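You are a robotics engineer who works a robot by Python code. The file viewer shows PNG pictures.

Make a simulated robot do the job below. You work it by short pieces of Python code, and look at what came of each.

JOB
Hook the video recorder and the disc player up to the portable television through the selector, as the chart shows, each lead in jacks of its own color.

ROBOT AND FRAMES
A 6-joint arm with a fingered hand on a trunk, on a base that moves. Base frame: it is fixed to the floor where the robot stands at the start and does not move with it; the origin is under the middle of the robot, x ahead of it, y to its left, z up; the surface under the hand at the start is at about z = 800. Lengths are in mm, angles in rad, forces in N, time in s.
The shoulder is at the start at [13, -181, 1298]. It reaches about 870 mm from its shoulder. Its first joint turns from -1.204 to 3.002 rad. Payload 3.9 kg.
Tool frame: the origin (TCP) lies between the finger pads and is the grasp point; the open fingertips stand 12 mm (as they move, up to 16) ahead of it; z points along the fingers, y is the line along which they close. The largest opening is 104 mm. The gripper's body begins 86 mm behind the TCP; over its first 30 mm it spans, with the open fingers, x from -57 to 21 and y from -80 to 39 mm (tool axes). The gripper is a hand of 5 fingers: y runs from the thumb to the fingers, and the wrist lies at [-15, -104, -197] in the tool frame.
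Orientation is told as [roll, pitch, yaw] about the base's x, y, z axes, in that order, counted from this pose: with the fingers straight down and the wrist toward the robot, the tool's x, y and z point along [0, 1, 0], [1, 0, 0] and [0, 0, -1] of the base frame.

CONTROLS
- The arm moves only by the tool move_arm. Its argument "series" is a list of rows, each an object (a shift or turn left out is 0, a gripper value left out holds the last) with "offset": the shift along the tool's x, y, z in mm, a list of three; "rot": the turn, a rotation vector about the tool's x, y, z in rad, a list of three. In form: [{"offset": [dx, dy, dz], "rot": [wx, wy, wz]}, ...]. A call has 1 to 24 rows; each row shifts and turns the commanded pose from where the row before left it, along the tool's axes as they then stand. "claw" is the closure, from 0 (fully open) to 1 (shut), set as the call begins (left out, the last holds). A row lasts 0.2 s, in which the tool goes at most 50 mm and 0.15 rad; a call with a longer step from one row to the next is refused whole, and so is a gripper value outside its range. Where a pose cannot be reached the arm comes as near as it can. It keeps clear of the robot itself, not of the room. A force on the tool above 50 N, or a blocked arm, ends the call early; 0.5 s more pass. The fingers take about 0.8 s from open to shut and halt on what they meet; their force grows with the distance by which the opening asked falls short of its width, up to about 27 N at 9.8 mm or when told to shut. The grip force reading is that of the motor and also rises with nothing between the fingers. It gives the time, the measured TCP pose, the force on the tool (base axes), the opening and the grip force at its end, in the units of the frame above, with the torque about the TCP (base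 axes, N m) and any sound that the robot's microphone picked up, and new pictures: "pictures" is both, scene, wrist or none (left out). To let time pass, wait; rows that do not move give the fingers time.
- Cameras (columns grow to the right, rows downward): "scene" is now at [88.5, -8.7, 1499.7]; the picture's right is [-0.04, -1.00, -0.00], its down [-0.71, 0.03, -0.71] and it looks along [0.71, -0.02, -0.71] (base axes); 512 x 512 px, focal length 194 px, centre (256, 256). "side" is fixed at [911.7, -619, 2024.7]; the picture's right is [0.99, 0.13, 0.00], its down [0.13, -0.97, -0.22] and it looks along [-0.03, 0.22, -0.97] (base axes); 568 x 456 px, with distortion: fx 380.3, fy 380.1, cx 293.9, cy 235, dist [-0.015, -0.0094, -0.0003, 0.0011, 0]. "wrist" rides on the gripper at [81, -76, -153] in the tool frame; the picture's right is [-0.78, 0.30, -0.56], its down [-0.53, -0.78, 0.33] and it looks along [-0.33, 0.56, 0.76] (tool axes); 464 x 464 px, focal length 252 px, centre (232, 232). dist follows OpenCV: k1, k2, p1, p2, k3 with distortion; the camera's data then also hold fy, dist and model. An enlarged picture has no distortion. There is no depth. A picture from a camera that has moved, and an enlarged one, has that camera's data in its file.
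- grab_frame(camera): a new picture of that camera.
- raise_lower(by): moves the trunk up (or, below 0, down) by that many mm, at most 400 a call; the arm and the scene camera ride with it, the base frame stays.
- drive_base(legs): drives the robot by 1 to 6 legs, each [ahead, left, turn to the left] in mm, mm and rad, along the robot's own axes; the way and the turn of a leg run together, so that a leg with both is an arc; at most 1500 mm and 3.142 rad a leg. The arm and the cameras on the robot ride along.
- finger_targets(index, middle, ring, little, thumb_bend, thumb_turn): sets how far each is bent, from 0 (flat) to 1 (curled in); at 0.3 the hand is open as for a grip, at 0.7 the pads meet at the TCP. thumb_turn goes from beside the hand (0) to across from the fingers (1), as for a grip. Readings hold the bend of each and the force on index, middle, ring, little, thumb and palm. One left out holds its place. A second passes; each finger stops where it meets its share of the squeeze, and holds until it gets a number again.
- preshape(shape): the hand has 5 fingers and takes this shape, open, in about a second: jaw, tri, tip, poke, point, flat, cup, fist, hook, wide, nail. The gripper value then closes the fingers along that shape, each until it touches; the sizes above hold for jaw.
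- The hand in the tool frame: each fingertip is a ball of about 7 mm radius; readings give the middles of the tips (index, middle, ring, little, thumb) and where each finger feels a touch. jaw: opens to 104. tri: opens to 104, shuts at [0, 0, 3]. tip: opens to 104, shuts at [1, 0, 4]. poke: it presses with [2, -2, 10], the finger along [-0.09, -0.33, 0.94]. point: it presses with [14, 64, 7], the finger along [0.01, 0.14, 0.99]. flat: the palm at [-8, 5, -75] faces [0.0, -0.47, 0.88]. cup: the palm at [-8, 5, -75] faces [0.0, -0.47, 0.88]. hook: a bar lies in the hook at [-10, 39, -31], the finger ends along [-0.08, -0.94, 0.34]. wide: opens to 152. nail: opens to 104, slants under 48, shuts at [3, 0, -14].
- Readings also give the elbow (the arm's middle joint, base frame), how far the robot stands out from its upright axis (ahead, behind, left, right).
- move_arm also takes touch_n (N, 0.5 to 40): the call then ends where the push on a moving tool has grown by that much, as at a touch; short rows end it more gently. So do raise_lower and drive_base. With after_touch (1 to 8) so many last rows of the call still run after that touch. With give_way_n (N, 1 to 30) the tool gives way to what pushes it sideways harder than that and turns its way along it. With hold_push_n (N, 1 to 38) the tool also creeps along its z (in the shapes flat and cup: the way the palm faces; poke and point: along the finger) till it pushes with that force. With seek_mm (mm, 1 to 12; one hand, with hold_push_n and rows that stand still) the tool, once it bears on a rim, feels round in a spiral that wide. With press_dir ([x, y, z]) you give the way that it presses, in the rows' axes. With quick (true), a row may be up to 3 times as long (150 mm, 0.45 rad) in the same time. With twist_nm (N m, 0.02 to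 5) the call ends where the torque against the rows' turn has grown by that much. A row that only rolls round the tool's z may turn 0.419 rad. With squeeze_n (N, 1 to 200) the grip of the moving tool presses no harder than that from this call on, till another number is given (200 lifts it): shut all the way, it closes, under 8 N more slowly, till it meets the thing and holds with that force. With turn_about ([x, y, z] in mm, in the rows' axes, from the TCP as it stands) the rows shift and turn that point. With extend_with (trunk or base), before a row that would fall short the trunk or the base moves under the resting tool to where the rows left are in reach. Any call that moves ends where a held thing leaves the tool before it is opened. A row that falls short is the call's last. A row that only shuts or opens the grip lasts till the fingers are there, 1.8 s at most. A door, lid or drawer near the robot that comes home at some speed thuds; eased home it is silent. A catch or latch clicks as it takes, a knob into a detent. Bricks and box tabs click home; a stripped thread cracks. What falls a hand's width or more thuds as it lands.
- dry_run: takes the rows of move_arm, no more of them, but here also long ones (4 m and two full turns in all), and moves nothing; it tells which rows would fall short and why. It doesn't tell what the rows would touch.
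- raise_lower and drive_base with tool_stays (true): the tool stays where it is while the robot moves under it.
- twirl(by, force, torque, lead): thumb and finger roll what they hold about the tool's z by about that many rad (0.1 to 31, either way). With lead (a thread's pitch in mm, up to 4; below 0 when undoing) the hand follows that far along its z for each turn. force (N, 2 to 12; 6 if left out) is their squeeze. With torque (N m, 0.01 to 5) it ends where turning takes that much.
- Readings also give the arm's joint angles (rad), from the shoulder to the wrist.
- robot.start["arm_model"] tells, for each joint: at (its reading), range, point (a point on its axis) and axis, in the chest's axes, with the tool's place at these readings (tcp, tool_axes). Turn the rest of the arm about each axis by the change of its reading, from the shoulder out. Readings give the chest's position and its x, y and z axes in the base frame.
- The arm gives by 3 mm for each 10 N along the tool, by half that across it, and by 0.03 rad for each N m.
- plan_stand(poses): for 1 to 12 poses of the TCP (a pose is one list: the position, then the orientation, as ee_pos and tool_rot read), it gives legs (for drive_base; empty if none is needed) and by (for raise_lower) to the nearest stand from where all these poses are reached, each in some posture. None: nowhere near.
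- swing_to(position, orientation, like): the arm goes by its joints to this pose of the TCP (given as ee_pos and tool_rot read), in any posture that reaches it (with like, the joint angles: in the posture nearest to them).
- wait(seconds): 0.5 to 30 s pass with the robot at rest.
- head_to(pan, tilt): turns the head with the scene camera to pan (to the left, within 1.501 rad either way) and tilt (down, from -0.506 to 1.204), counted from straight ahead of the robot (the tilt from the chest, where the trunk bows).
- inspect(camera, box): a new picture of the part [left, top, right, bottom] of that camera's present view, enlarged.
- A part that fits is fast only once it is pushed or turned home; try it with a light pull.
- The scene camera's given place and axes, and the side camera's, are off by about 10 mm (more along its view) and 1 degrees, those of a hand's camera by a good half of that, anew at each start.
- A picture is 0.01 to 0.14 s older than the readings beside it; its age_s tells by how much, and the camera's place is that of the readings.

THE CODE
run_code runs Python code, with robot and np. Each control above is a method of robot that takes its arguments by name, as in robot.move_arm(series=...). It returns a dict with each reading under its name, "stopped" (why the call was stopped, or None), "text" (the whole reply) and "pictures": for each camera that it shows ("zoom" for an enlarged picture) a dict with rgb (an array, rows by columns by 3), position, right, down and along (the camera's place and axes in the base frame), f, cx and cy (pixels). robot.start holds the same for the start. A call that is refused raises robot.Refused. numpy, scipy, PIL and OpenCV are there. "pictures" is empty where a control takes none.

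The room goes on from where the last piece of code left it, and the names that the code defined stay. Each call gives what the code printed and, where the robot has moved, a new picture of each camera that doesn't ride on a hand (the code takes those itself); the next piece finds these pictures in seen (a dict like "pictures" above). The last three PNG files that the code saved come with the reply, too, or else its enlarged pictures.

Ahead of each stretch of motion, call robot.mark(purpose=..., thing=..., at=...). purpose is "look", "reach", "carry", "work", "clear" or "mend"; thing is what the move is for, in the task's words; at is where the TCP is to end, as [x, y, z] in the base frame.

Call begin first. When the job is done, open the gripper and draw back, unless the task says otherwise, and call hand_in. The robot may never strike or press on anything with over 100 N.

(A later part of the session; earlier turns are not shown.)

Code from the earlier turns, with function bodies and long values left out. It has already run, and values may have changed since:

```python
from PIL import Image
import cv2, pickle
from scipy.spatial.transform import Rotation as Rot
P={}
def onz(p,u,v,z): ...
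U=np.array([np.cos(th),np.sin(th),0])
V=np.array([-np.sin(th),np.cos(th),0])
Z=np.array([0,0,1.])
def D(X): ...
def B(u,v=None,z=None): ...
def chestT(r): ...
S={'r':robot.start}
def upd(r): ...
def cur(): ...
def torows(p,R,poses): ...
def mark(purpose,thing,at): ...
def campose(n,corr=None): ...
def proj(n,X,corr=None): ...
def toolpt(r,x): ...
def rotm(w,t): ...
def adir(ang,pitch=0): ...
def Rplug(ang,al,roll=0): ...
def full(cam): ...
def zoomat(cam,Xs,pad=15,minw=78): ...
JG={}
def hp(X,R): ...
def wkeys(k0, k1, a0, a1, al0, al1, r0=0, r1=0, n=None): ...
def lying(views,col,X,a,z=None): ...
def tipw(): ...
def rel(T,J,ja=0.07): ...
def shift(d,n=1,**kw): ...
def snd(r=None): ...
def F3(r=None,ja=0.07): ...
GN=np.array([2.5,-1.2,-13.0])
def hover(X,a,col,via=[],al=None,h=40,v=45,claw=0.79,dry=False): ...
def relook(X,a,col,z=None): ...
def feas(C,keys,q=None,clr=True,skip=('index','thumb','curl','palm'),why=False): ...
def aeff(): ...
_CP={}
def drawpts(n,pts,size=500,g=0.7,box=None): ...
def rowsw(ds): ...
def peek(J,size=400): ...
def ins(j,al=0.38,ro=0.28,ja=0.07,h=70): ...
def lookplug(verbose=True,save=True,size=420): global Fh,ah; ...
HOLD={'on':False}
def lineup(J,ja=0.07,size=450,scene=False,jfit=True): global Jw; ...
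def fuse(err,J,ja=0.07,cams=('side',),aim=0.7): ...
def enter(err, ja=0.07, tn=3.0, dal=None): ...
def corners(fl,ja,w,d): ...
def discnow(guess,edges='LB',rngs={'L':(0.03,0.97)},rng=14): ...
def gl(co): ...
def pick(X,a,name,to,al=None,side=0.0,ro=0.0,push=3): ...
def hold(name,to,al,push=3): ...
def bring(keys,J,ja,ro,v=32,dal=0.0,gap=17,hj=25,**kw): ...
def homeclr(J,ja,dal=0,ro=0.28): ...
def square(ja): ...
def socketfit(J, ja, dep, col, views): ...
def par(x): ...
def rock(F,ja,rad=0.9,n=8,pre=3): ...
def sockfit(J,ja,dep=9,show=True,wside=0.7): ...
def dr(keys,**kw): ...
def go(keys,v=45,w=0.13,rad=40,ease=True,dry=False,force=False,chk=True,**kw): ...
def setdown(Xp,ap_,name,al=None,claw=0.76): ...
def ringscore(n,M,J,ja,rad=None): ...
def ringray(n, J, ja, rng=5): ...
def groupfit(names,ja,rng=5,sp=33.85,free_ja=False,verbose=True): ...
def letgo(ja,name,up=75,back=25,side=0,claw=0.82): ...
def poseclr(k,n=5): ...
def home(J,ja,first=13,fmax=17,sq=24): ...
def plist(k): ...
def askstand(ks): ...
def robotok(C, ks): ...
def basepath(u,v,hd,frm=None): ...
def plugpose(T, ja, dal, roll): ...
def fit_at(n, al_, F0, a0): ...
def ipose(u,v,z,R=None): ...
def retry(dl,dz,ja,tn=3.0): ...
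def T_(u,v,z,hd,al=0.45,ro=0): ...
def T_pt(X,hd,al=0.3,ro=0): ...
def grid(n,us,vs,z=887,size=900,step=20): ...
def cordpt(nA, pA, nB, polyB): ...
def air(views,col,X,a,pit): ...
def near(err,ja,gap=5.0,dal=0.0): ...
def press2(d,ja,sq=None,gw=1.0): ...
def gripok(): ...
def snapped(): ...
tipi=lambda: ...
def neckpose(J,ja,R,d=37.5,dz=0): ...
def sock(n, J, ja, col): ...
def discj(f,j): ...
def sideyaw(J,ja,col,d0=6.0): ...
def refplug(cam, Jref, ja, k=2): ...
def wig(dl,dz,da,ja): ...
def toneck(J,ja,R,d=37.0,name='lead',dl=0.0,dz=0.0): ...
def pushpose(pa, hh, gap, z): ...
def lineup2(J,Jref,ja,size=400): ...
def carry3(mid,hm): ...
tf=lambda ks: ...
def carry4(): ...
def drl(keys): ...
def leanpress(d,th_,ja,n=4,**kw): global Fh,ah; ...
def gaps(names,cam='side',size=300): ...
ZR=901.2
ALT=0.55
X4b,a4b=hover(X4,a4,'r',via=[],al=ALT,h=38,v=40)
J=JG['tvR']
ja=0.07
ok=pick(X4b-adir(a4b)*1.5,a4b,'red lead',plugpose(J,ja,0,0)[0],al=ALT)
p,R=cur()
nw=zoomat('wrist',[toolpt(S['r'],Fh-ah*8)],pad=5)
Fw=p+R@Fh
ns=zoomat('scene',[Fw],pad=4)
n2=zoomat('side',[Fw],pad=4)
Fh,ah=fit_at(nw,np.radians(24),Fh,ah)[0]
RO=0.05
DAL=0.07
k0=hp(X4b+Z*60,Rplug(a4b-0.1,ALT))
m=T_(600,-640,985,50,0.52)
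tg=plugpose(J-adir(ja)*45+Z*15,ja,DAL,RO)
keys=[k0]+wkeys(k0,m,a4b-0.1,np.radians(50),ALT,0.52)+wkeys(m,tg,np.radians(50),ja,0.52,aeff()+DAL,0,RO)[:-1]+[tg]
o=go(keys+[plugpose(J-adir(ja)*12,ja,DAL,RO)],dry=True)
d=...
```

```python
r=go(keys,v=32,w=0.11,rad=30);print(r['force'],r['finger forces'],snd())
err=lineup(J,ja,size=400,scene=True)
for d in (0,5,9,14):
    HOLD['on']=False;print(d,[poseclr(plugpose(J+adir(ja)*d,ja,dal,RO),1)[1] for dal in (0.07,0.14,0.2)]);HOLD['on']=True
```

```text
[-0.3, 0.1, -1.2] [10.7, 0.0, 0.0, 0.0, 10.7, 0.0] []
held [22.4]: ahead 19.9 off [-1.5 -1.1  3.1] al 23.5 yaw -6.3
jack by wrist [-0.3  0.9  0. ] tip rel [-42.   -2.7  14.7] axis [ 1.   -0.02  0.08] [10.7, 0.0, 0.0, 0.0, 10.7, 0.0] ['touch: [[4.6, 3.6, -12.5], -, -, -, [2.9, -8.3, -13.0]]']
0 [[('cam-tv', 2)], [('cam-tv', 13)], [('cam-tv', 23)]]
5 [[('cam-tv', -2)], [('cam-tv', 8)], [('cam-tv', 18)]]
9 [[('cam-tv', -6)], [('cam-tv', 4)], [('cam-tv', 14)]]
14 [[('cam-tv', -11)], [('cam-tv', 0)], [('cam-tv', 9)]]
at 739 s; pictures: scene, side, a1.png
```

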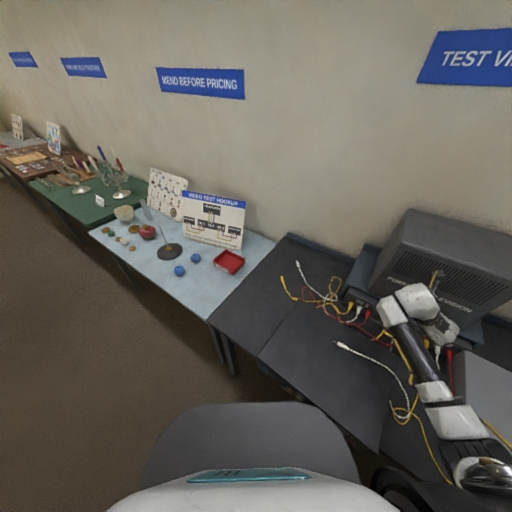

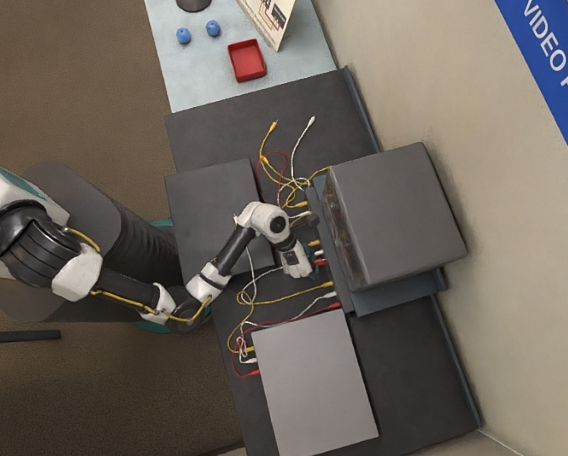

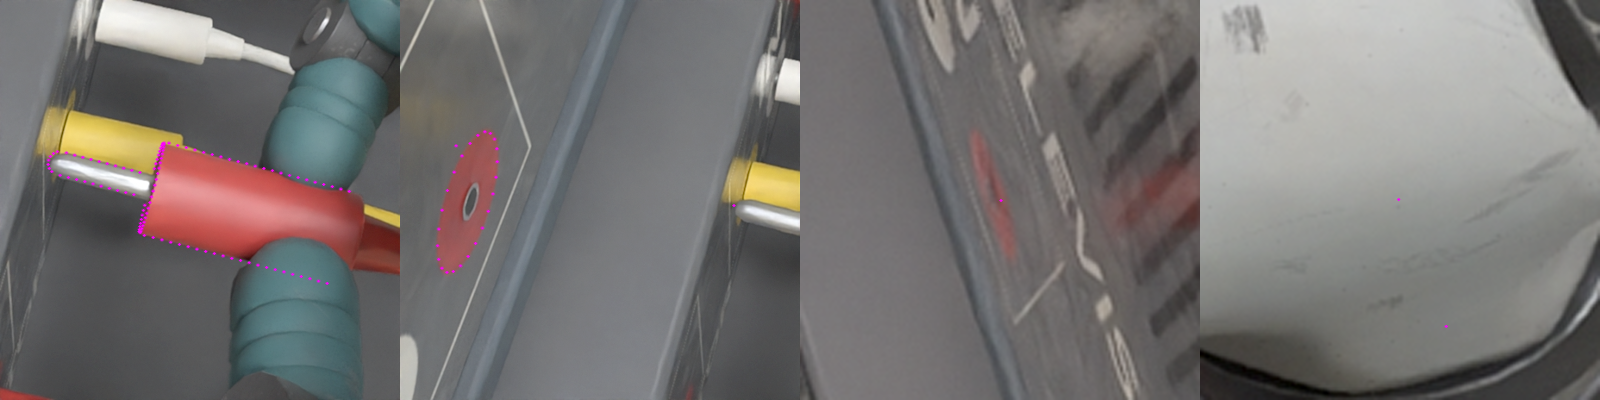

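```python
for k in ('tvY','tvW','tvR'): JG[k]=JG[k]+adir(ja+np.pi/2)*1.0-adir(ja)*0.5
J=JG['tvR'];DAL=0.12;RO=0.05
k=plugpose(J-adir(ja)*8+Z*0.3,ja+0.03,DAL,RO);mark('work','red lead, television IN',plugpose(J+adir(ja)*14,ja,0.2,RO)[0])
r=go([k],v=14,w=0.06);print(r['force'])
err=lineup(J,ja,size=450);e2=fuse(err,J,ja,aim=0.3)
```

```text
[-0.9, 0.9, -0.1]
held [22.4]: ahead 20.2 off [-1.3 -0.2  2.8] al 23.7 yaw -6.5
jack by wrist [-0.  -1.3  0. ] tip rel [-7.1 -0.2 -0.4] axis [0.99 0.03 0.12] [10.6, 0.1, 0.1, 0.0, 10.7, 0.0] ['touch: [[3.7, 3.2, -13.3], -, -, -, [3.0, -7.5, -12.6]]']
side normal [-0.99 -0.12] shifts [-1.5 -1.5 -1.5] along -0.5 score 17.2
fused [-7.1 -0.1 -0.4]
at 741 s; pictures: scene, side, a1.png
```

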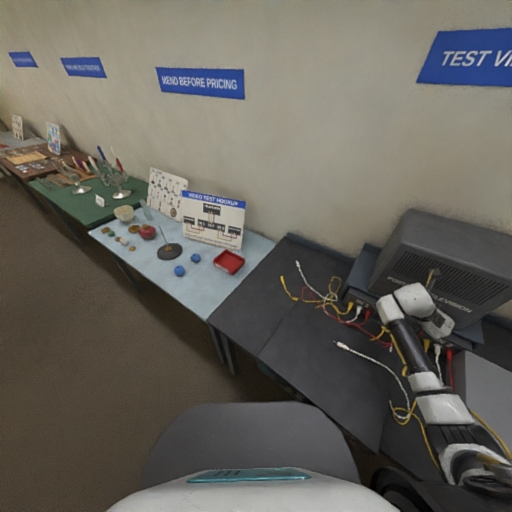

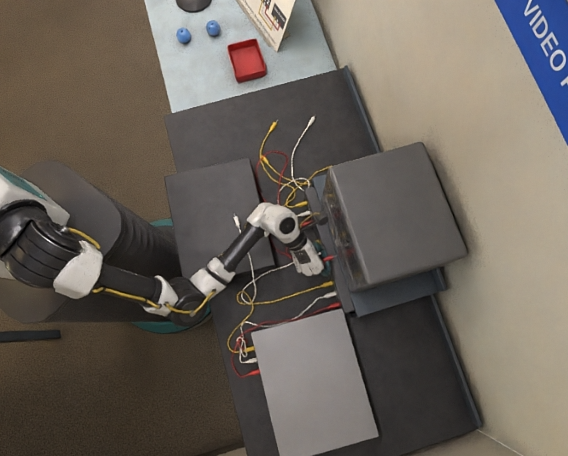

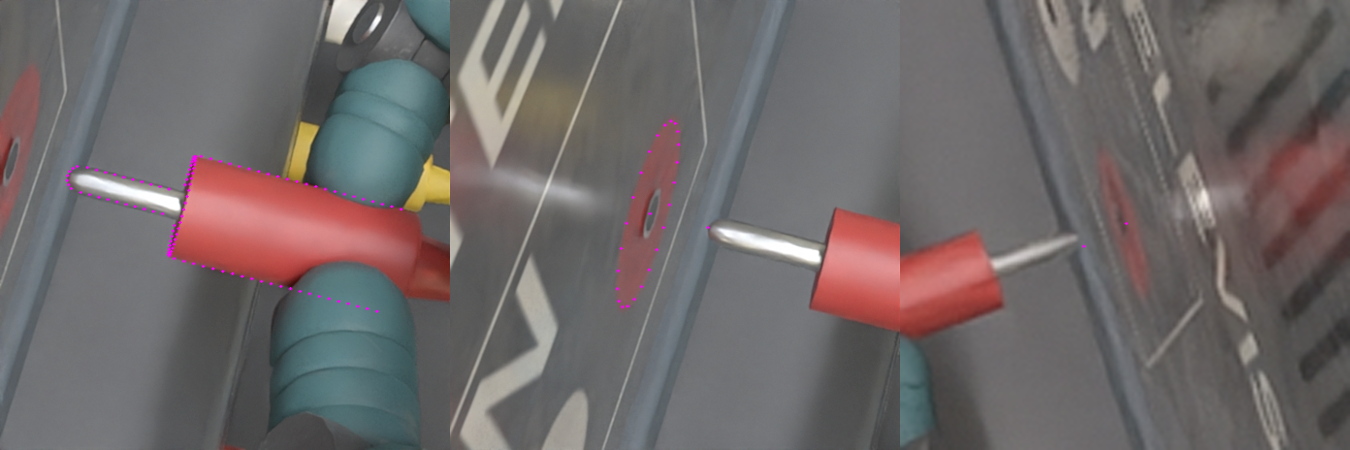

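```python
dep=enter(np.array([-7.1,-0.1,-0.4]),ja,tn=3.0)
nw=lookplug(save=False);print(rel(tipw(),J,ja).round(1),rel(cur()[1]@ah,0,ja).round(2));peek(J,500)
HOLD['on']=False;print(poseclr(cur(),3));HOLD['on']=True
```

```text
enter: stopped True moved [12.5 -0.   1.6] depth 5.4 F [-1.6  0.3 -1.5] [15.6, 0.0, 0.1, 0.1, 15.7, 0.0] []
held [23.2]: ahead 17.6 off [-1.4 -1.3  3. ] al 23.3 yaw -6.6
[ 2.7 -0.3  0.9] [0.99 0.03 0.13]
(np.float64(0.41), [('cam-tv', 8), ('thumb-tv', 20), ('index-tv', 25)])
at 743 s; pictures: scene, side, a1.png
```

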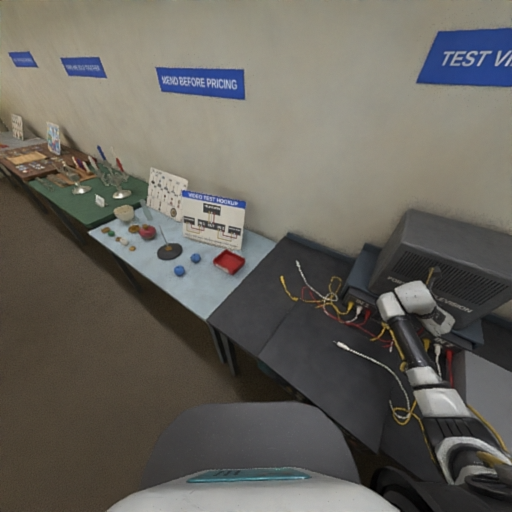

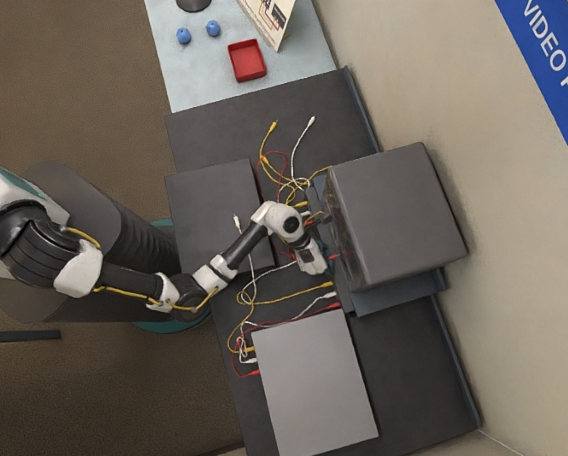

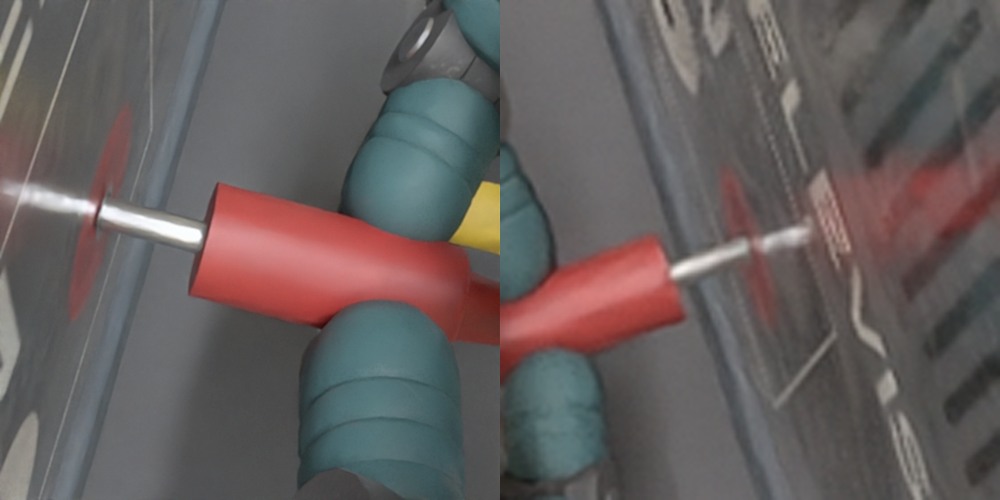

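```python
r=upd(robot.move_arm(series=rowsw([adir(ja)*0.8+Z*1.5]*3)));print(F3(ja=ja),r['finger forces'])
nw=lookplug(save=False);print(rel(tipw(),J,ja).round(1),rel(cur()[1]@ah,0,ja).round(2),'G',rel(toolpt(S['r'],GN),J,ja).round(1));peek(J,500)
HOLD['on']=False;print(poseclr(cur(),3));HOLD['on']=True
```

```text
[-3. -3. -2.] [15.2, 0.0, 0.1, 0.1, 12.2, 0.1]
held [17.0]: ahead 19.8 off [-1.4 -0.2  2.7] al 26.6 yaw -11.3
[3.7 0.7 2.5] [0.99 0.11 0.08] G [-30.   -3.4   3. ]
(np.float64(0.39), [('cam-tv', 8), ('thumb-tv', 21), ('index-tv', 26)])
at 744 s; pictures: scene, side, a1.png
```

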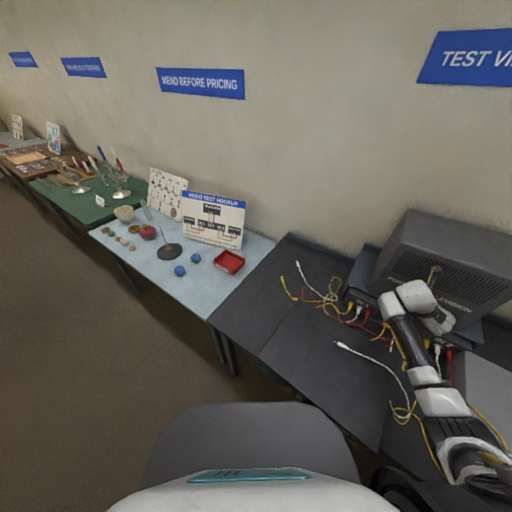

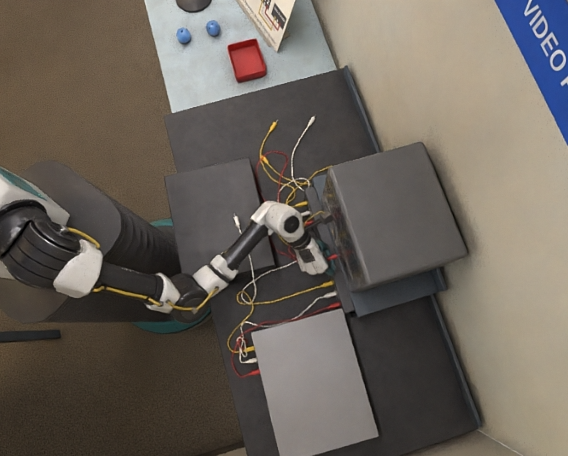

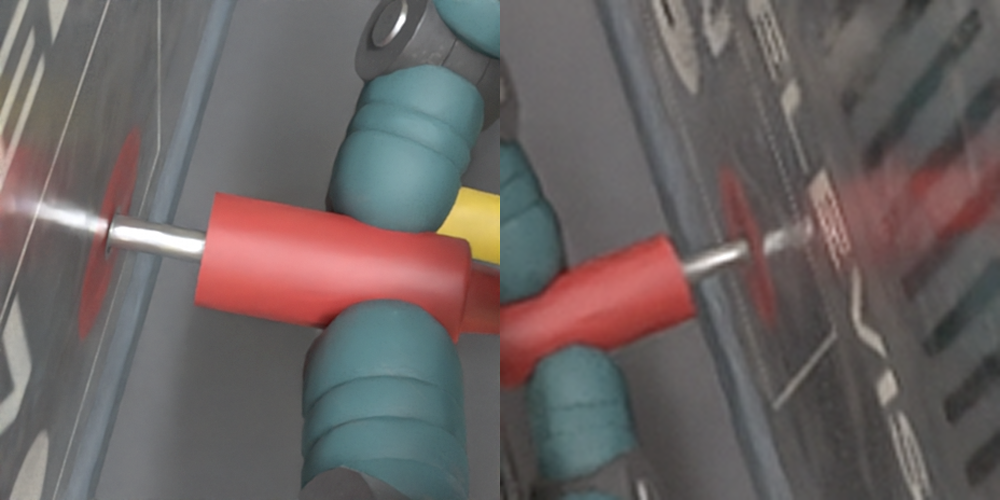

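```python
def yawpress(d,yw,ja,n=3,dl=0,dz=0,**kw):
    p0,R0_=cur();T0_=tipw()-adir(ja)*2;poses=[]
    for i in range(1,n+1):
        Q=rotm(Z,yw*i/n);poses.append((T0_+Q@(p0-T0_)+(adir(ja)*d+adir(ja+np.pi/2)*dl+Z*dz)*i/n,Q@R0_))
    r=upd(robot.move_arm(series=torows(p0,R0_,poses),**kw));print('yawpress moved',rel(cur()[0],p0,ja).round(1),'F',F3(ja=ja),r['finger forces'],snd());return r
r=yawpress(4.5,-0.035,ja,dl=-1.2,give_way_n=1.0)
nw=lookplug(save=False);print(rel(tipw(),J,ja).round(1),rel(cur()[1]@ah,0,ja).round(2),'G',rel(toolpt(S['r'],GN),J,ja).round(1),r['moment']);peek(J,500)
HOLD['on']=False;print(poseclr(cur(),3));HOLD['on']=True
```

```text
yawpress moved [3.7 0.3 1.3] F [-4.4  1.6 -1.8] [21.9, 0.0, 0.0, 0.1, 23.0, 0.1] []
held [15.5]: ahead 17.6 off [-2.  -2.6  2.8] al 27.3 yaw -11.3
[5.1 2.3 3.1] [0.99 0.08 0.07] G [-26.3  -2.9   4.3] [0.02, -0.08, 0.07]
(np.float64(0.38), [('cam-tv', 2), ('thumb-tv', 16), ('index-tv', 24)])
at 746 s; pictures: scene, side, a1.png
```

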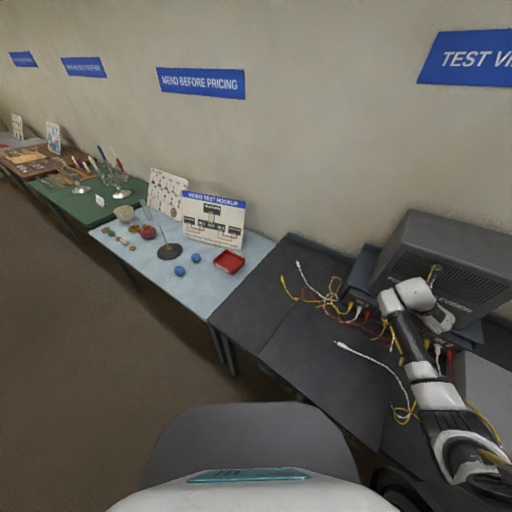

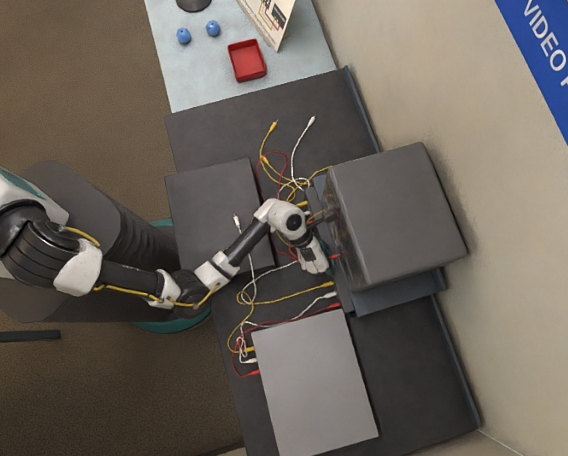

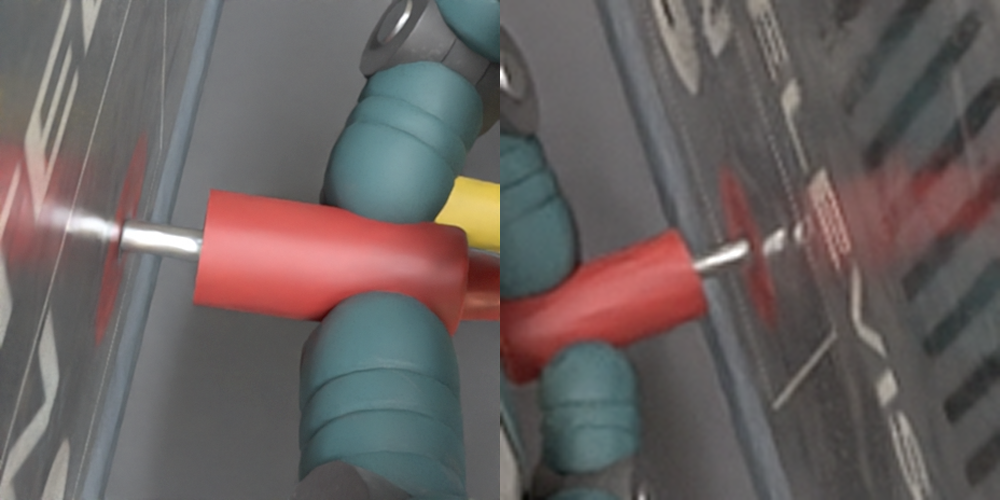

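```python
def leanpress(d,th_,ja,n=4,dl=0,dz=0,axis=(0.1,0.99,0.02),**kw):
    global Fh,ah
    p0,R0_=cur();c=Fh-ah*((Fh-GN)@ah);c0=p0+R0_@c;poses=[];ax=np.array(axis)/np.linalg.norm(axis)
    for i in range(1,n+1):
        R=R0_@Rot.from_rotvec(ax*th_*i/n).as_matrix();poses.append((c0+(adir(ja)*d+adir(ja+np.pi/2)*dl+Z*dz)*i/n-R@c,R))
    r=upd(robot.move_arm(series=torows(p0,R0_,poses),**kw));Q=Rot.from_rotvec(-ax*th_).as_matrix();Fh=c+Q@(Fh-c);ah=Q@ah
    print('leanpress moved',rel(toolpt(r,c),c0,ja).round(1),'F',F3(ja=ja),r['finger forces'],r['moment'],snd());return r
r=leanpress(2.0,0.07,ja,4,dl=2.2)
print('G',rel(toolpt(S['r'],GN),J,ja).round(1));peek(J,500)
HOLD['on']=False;print(poseclr(cur(),3));HOLD['on']=True
```

```text
leanpress moved [ 2.4  0.7 -1.6] F [-3.3  1.5 -0.9] [22.9, 0.1, 0.0, 0.0, 23.7, 0.0] [-0.01, -0.02, 0.02] []
G [-24.1  -2.2   2.7]
(np.float64(0.44), [('cam-tv', 12), ('thumb-tv', 15), ('index-tv', 22)])
at 747 s; pictures: scene, side, a1.png
```

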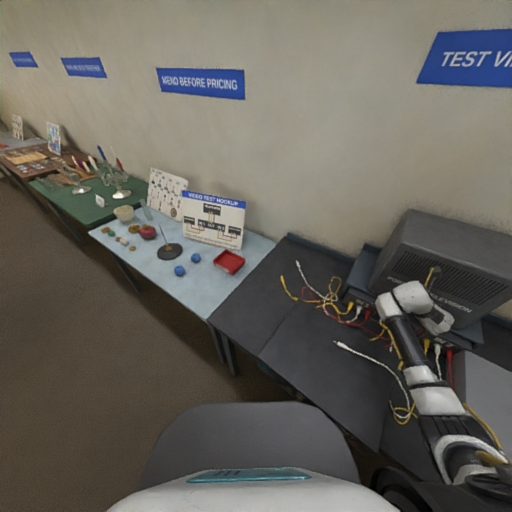

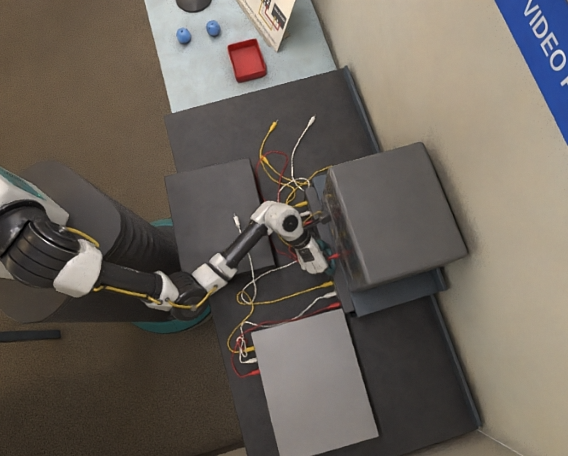

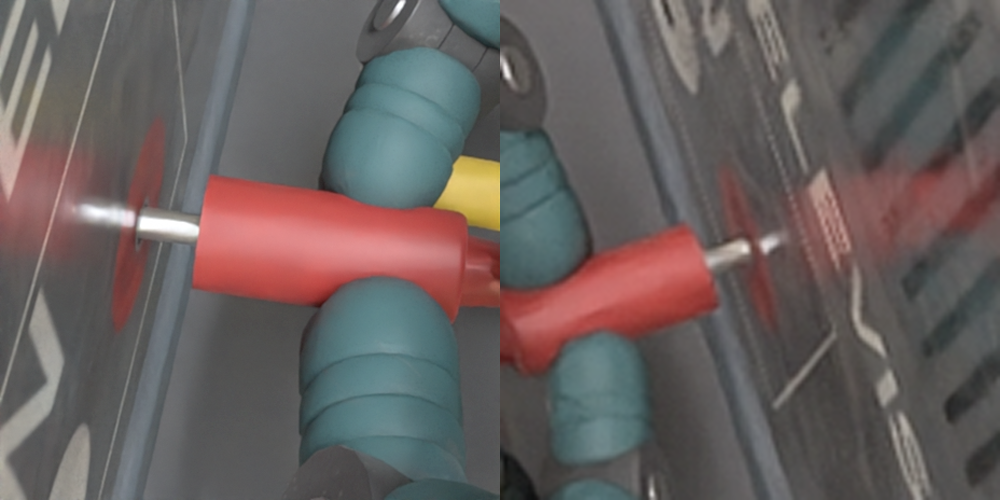

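```python
r=leanpress(7.0,0.03,ja,4,dl=1.0,give_way_n=1.0)
HOLD['on']=False;cl=poseclr(cur(),3);print(cl);HOLD['on']=True
if gripok() and not snapped() and -F3(ja=ja)[0]<12 and dict(cl[1]).get('cam-tv',9)>5:
    r=leanpress(4.0,0.015,ja,3,give_way_n=1.0);HOLD['on']=False;cl=poseclr(cur(),3);print(cl);HOLD['on']=True
print('G',rel(toolpt(S['r'],GN),J,ja).round(1));peek(J,500)
```

```text
leanpress moved [ 3.2  0.1 -0.2] F [-12.3   0.6   0.1] [24.2, 0.0, 0.1, 0.0, 25.3, 0.0] [0.03, -0.06, 0.01] []
(np.float64(0.47), [('thumb-tv', 12), ('cam-tv', 12), ('index-tv', 19)])
G [-21.   -2.1   2.4]
at 748 s; pictures: scene, side, a1.png
```

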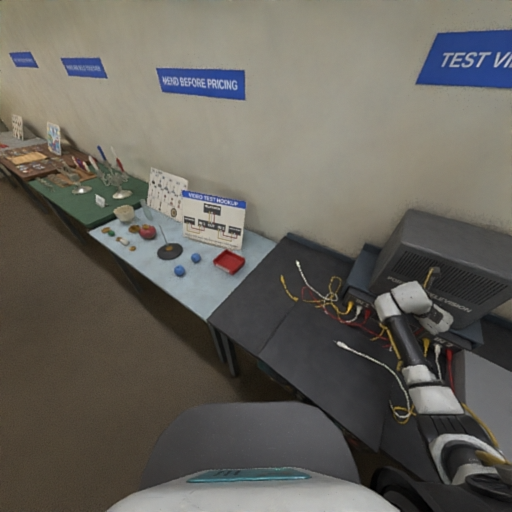

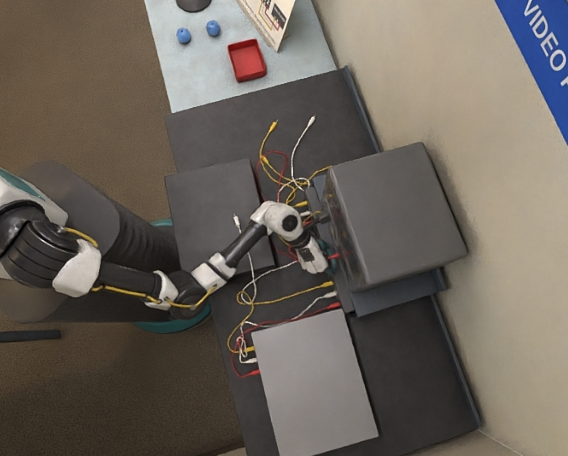

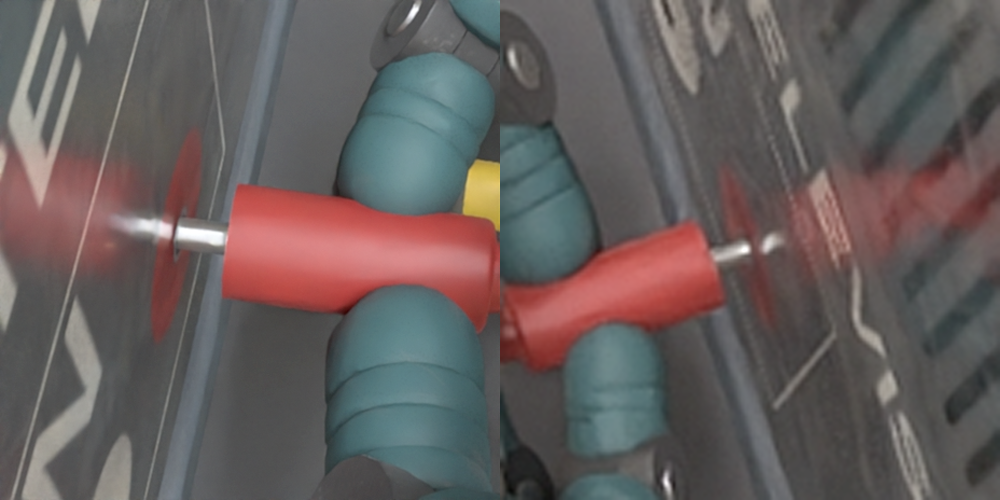

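```python
r=leanpress(2.5,-0.012,ja,3,dl=0.8,dz=1.4)
HOLD['on']=False;cl=poseclr(cur(),3);print(cl);HOLD['on']=True
print('G',rel(toolpt(S['r'],GN),J,ja).round(1));peek(J,500)
```

```text
leanpress moved [4.4 1.2 2.7] F [-8.4  0.9 -2.9] [24.1, 0.1, 0.0, 0.0, 24.7, 0.1] [0.03, 0.0, -0.05] ['heard: snap']
(np.float64(0.45), [('cam-tv', 6), ('thumb-tv', 7), ('index-tv', 15)])
G [-16.6  -0.9   5.1]
at 749 s; pictures: scene, side, a1.png
```

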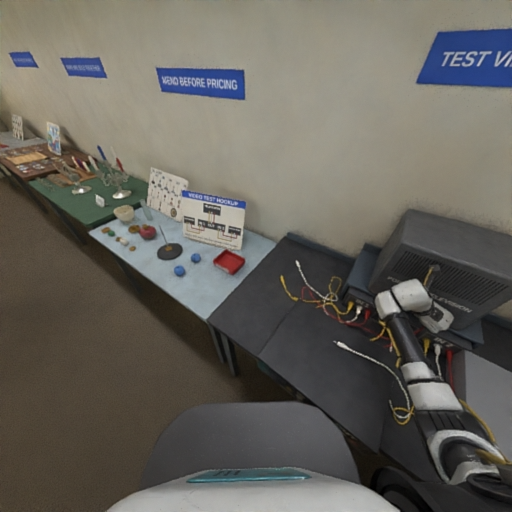

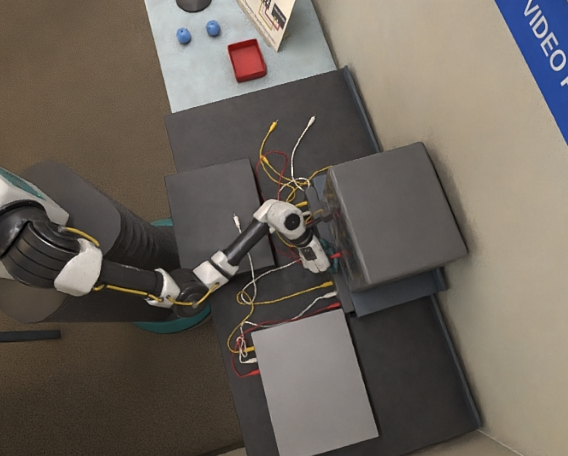

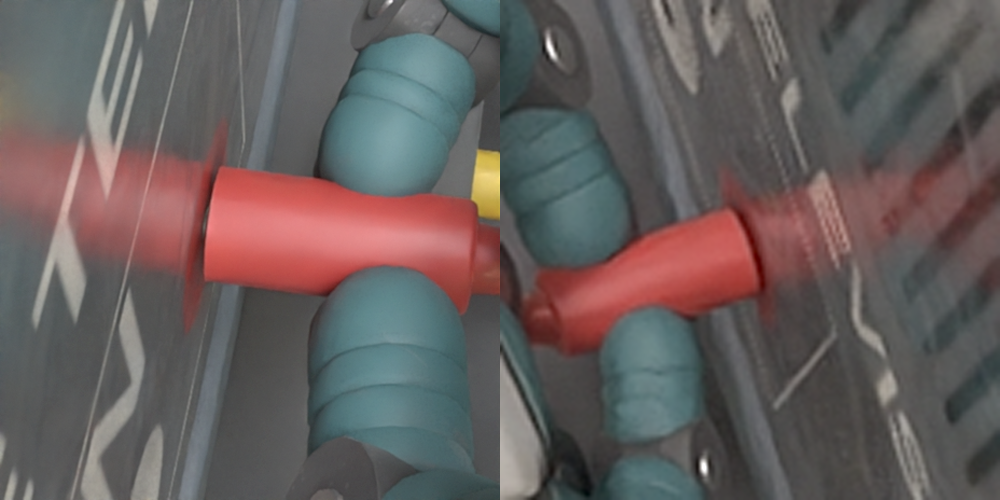

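```python
def finish2(ja,name,up=60,back=30,side=0,claw=0.82,bottom=12.0,pull=3.5):
    f=F3(ja=ja);d=(bottom+f[0])/1.6
    if d>0.7: r=upd(robot.move_arm(series=rowsw([(adir(ja)*d+(adir(ja+np.pi/2)*f[1]+Z*f[2])/2.5)/2]*2)));print('bottom',F3(ja=ja),snd())
    f=F3(ja=ja);r=shift(-adir(ja)*((-f[0]+pull)/1.6),3);print('pull',F3(ja=ja),r['finger forces'],snd())
    if F3(ja=ja)[0]<1.5: r=shift(-adir(ja)*1.5,1);print('pull',F3(ja=ja),r['finger forces'],snd())
    HOLD['on']=False;letgo(ja,name,up=up,back=back,side=side,claw=claw)
finish2(ja,'red lead',up=50,back=60,side=0)
n2=zoomat('side',[B(500,-330,900),B(800,-330,850),B(840,-860,950),B(500,-820,900)],pad=2);k_=grid(n2,(480,800),(-840,-320),z=901,size=900,step=40)
n3=zoomat('scene',[B(500,-400,900),B(820,-400,850),B(840,-860,1000),B(500,-820,900)],pad=2)
Image.fromarray(np.hstack([drawpts(n3,[],700)]+gaps(['tvR'],size=700))).save('a2.png')
```

```text
bottom [-9.9 -0.6 -1.7] []
pull [ 1.2 -0.3 -0.6] [11.6, 0.0, 0.1, 0.1, 11.4, 0.0] []
pull [3.7 0.2 0.2] [15.4, 0.0, 0.0, 0.1, 15.0, 0.1] []
open gap 19.4 [0.1, 0.2, 0.0, 0.1, 0.0, 0.1] [ 0.  -0.1  0.7] []
[]
at 757 s; pictures: scene, side, a1.png, a2.png
```

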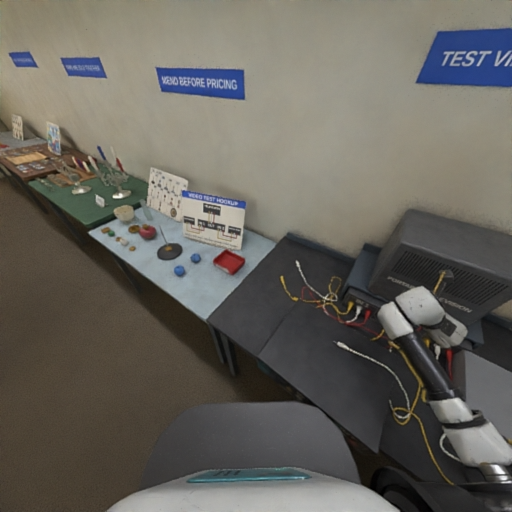

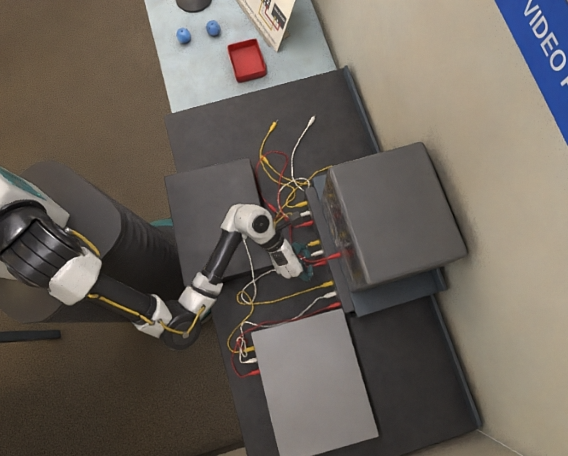

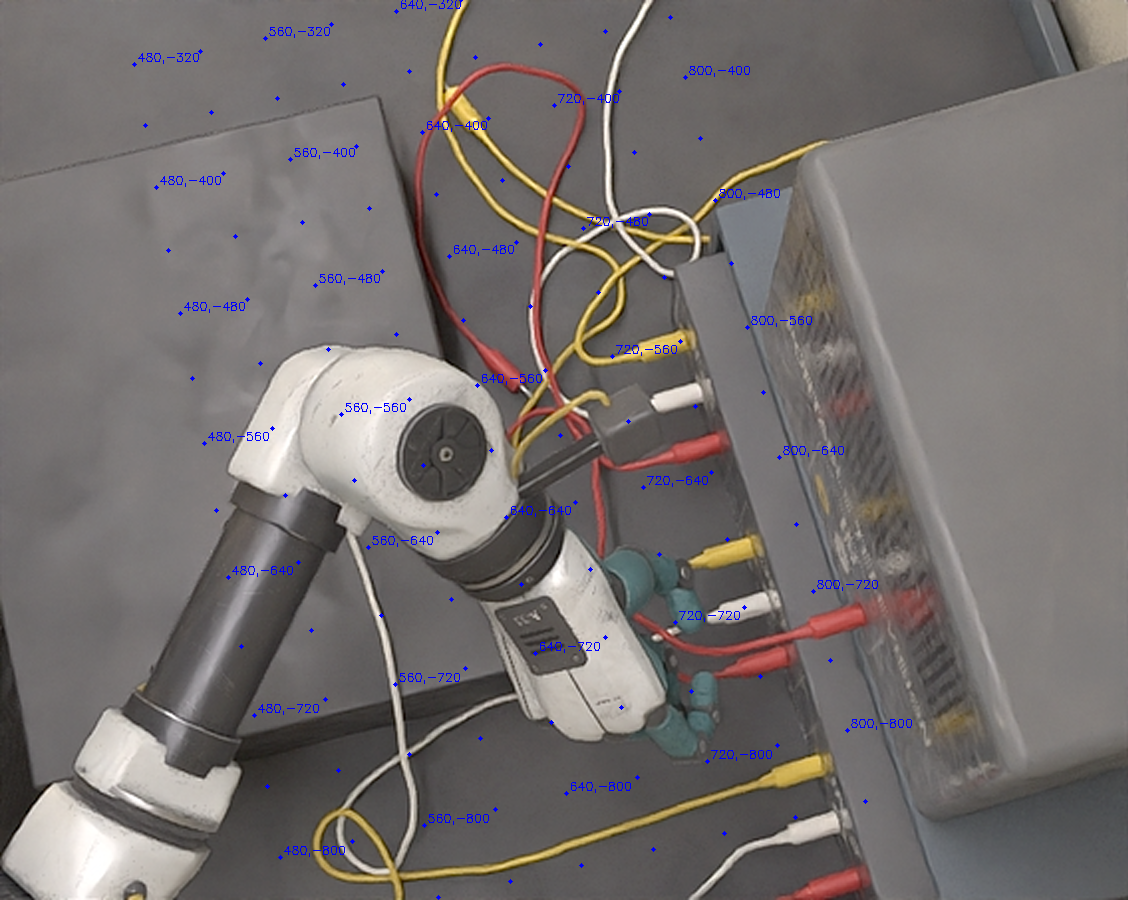

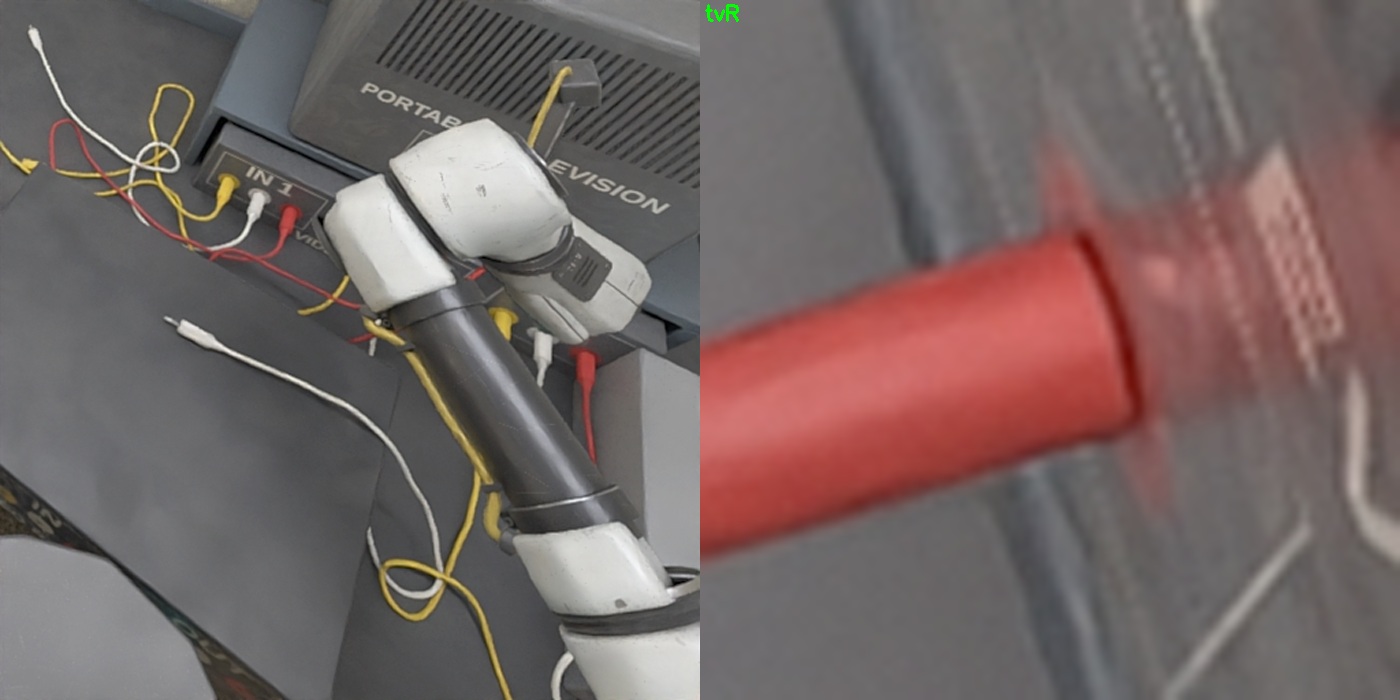

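```python
k3=700/P[n3]['rgb'].shape[0]
Xa=onz(n3,197/k3,333/k3,ZR);Xb=onz(n3,168/k3,319/k3,ZR);aw=np.arctan2((Xb-Xa)@V,(Xb-Xa)@U);print(D(Xa),np.degrees(aw))
ns=zoomat('scene',[Xa],pad=6);Xw,aw,s=lying([ns],'w',Xa-adir(aw)*3,aw,z=ZR);print(D(Xw).round(1),np.degrees(aw))
ALT=0.5;J=JG['tvW'];RO=-0.25
via=[T_(640,-660,1000,45,0.52)]
o=hover(Xw,aw,'w',via=via,al=ALT,h=38,dry=True)
C=chestT(S['r']);print(feas(C,[hp(Xw,Rplug(aw,ALT))],why=True),[feas(C,ins('tvW',al,RO,h=20),why=True,clr=False) for al in (0.52,0.62)])
```

```text
[ 544.53 -570.22  901.2 ] 99.92040178571919
[ 543.6 -573.3  901.2] 96.63847219220246
  robot: ok
n 16 err 0 margin 0.19 maxdq 0.29 end [-0.65  0.65  0.    2.25  0.1  -0.78  1.32] | clear []
  min cone 0.1
(0.38, 'lim') [(0.33, 'lim'), (0.4, 'lim')]
at 757 s; pictures: scene, side, 2054_zoom.png
```

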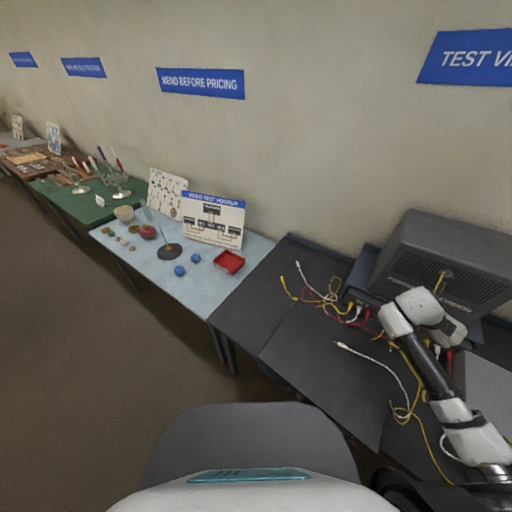

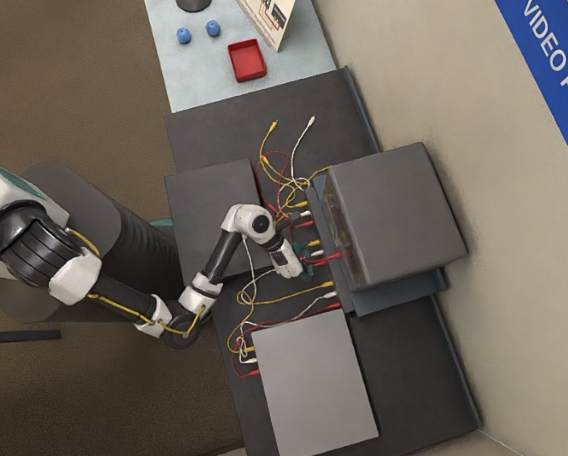

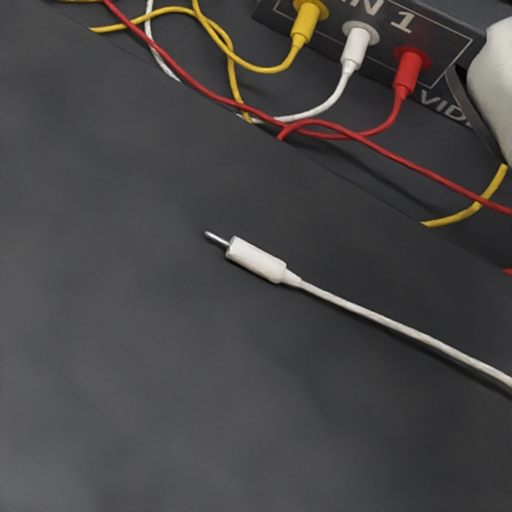

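```python
ALT=0.48
for via in ([T_(660,-630,995,40,0.5),T_(585,-570,965,80,0.48)],[T_(670,-610,990,40,0.48),T_(590,-555,960,80,0.45)]):
    ks=via+[hp(Xw+Z*38,Rplug(aw,ALT))];o=go(ks+[hp(Xw,Rplug(aw,ALT))],dry=True)
```

```text
robot: ok
n 16 err 0 margin 0.2 maxdq 0.13 end [-0.59  0.5   0.    2.14  0.11 -0.76  1.15] | clear [('curl-rec', 3, 15), ('thumb-rec', 6, 15), ('index-rec', 7, 15), ('palm-rec', 23, 15)]
  min cone 0.27
  robot: ok
n 16 err 0 margin 0.2 maxdq 0.15 end [-0.59  0.5   0.    2.14  0.11 -0.76  1.15] | clear [('curl-rec', 3, 15), ('thumb-rec', 6, 15), ('index-rec', 7, 15), ('palm-rec', 23, 15)]
  min cone 0.3
at 757 s; pictures: scene, side
```

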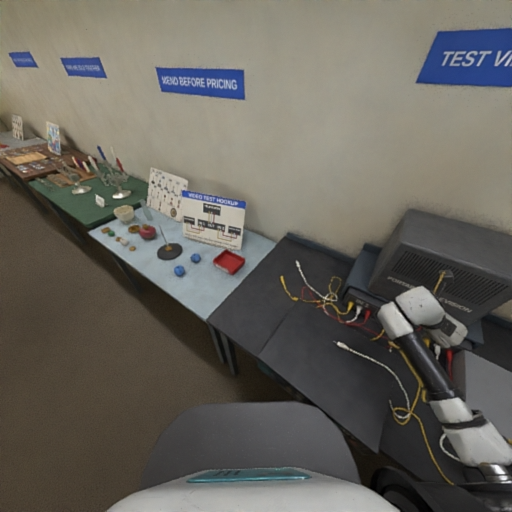

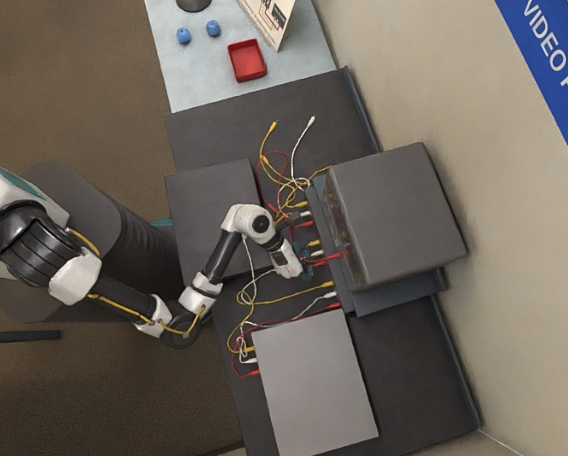

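```python
ALT=0.5;ks=via+[hp(Xw+Z*38,Rplug(aw,ALT))];mark('reach','white lead',hp(Xw,Rplug(aw,ALT))[0])
r=go(ks,v=42,rad=30,claw=0.79);Xwb,awb=relook(Xw,aw,'w')
```

```text
plug [ 543.8 -573.8  901.2] 96.6 shift [-0.5 -0.1  0. ] score 238
at 761 s; pictures: scene, side, a1.png
```

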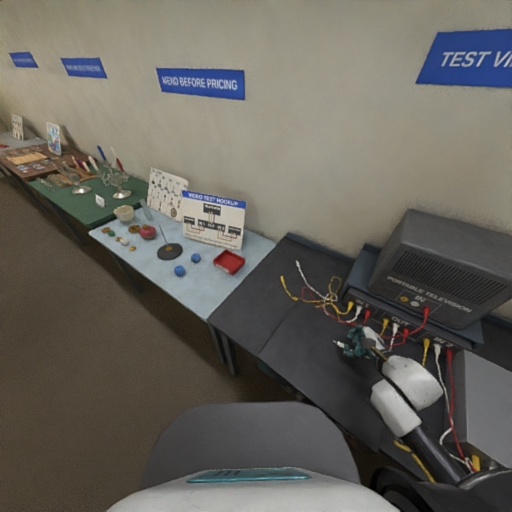

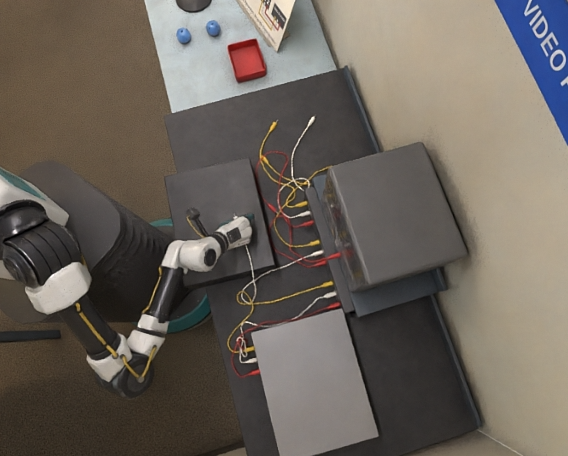

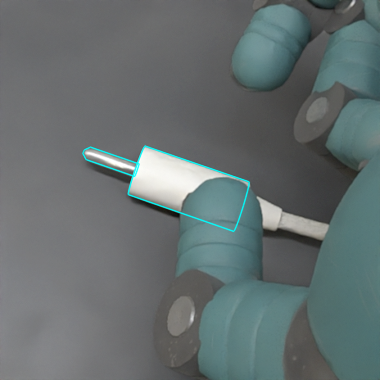

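```python
import inspect as _i
a=full('side');b=full('scene');c=full('wrist')
print(a,b,c,D(cur()[0]),S['r']['finger_gap'])
Image.fromarray(cv2.resize(P[a]['rgb'],None,fx=2,fy=2,interpolation=cv2.INTER_CUBIC)).save('a1.png')
Image.fromarray(cv2.resize(P[b]['rgb'],None,fx=1.8,fy=1.8,interpolation=cv2.INTER_CUBIC)).save('a2.png')
Image.fromarray(cv2.resize(P[c]['rgb'],None,fx=1.8,fy=1.8,interpolation=cv2.INTER_CUBIC)).save('a3.png')
```

```text
d1331 s1332 w1333 [ 545.02 -571.38  923.7 ] 21.6
at 761 s; pictures: a1.png, a2.png, a3.png
```

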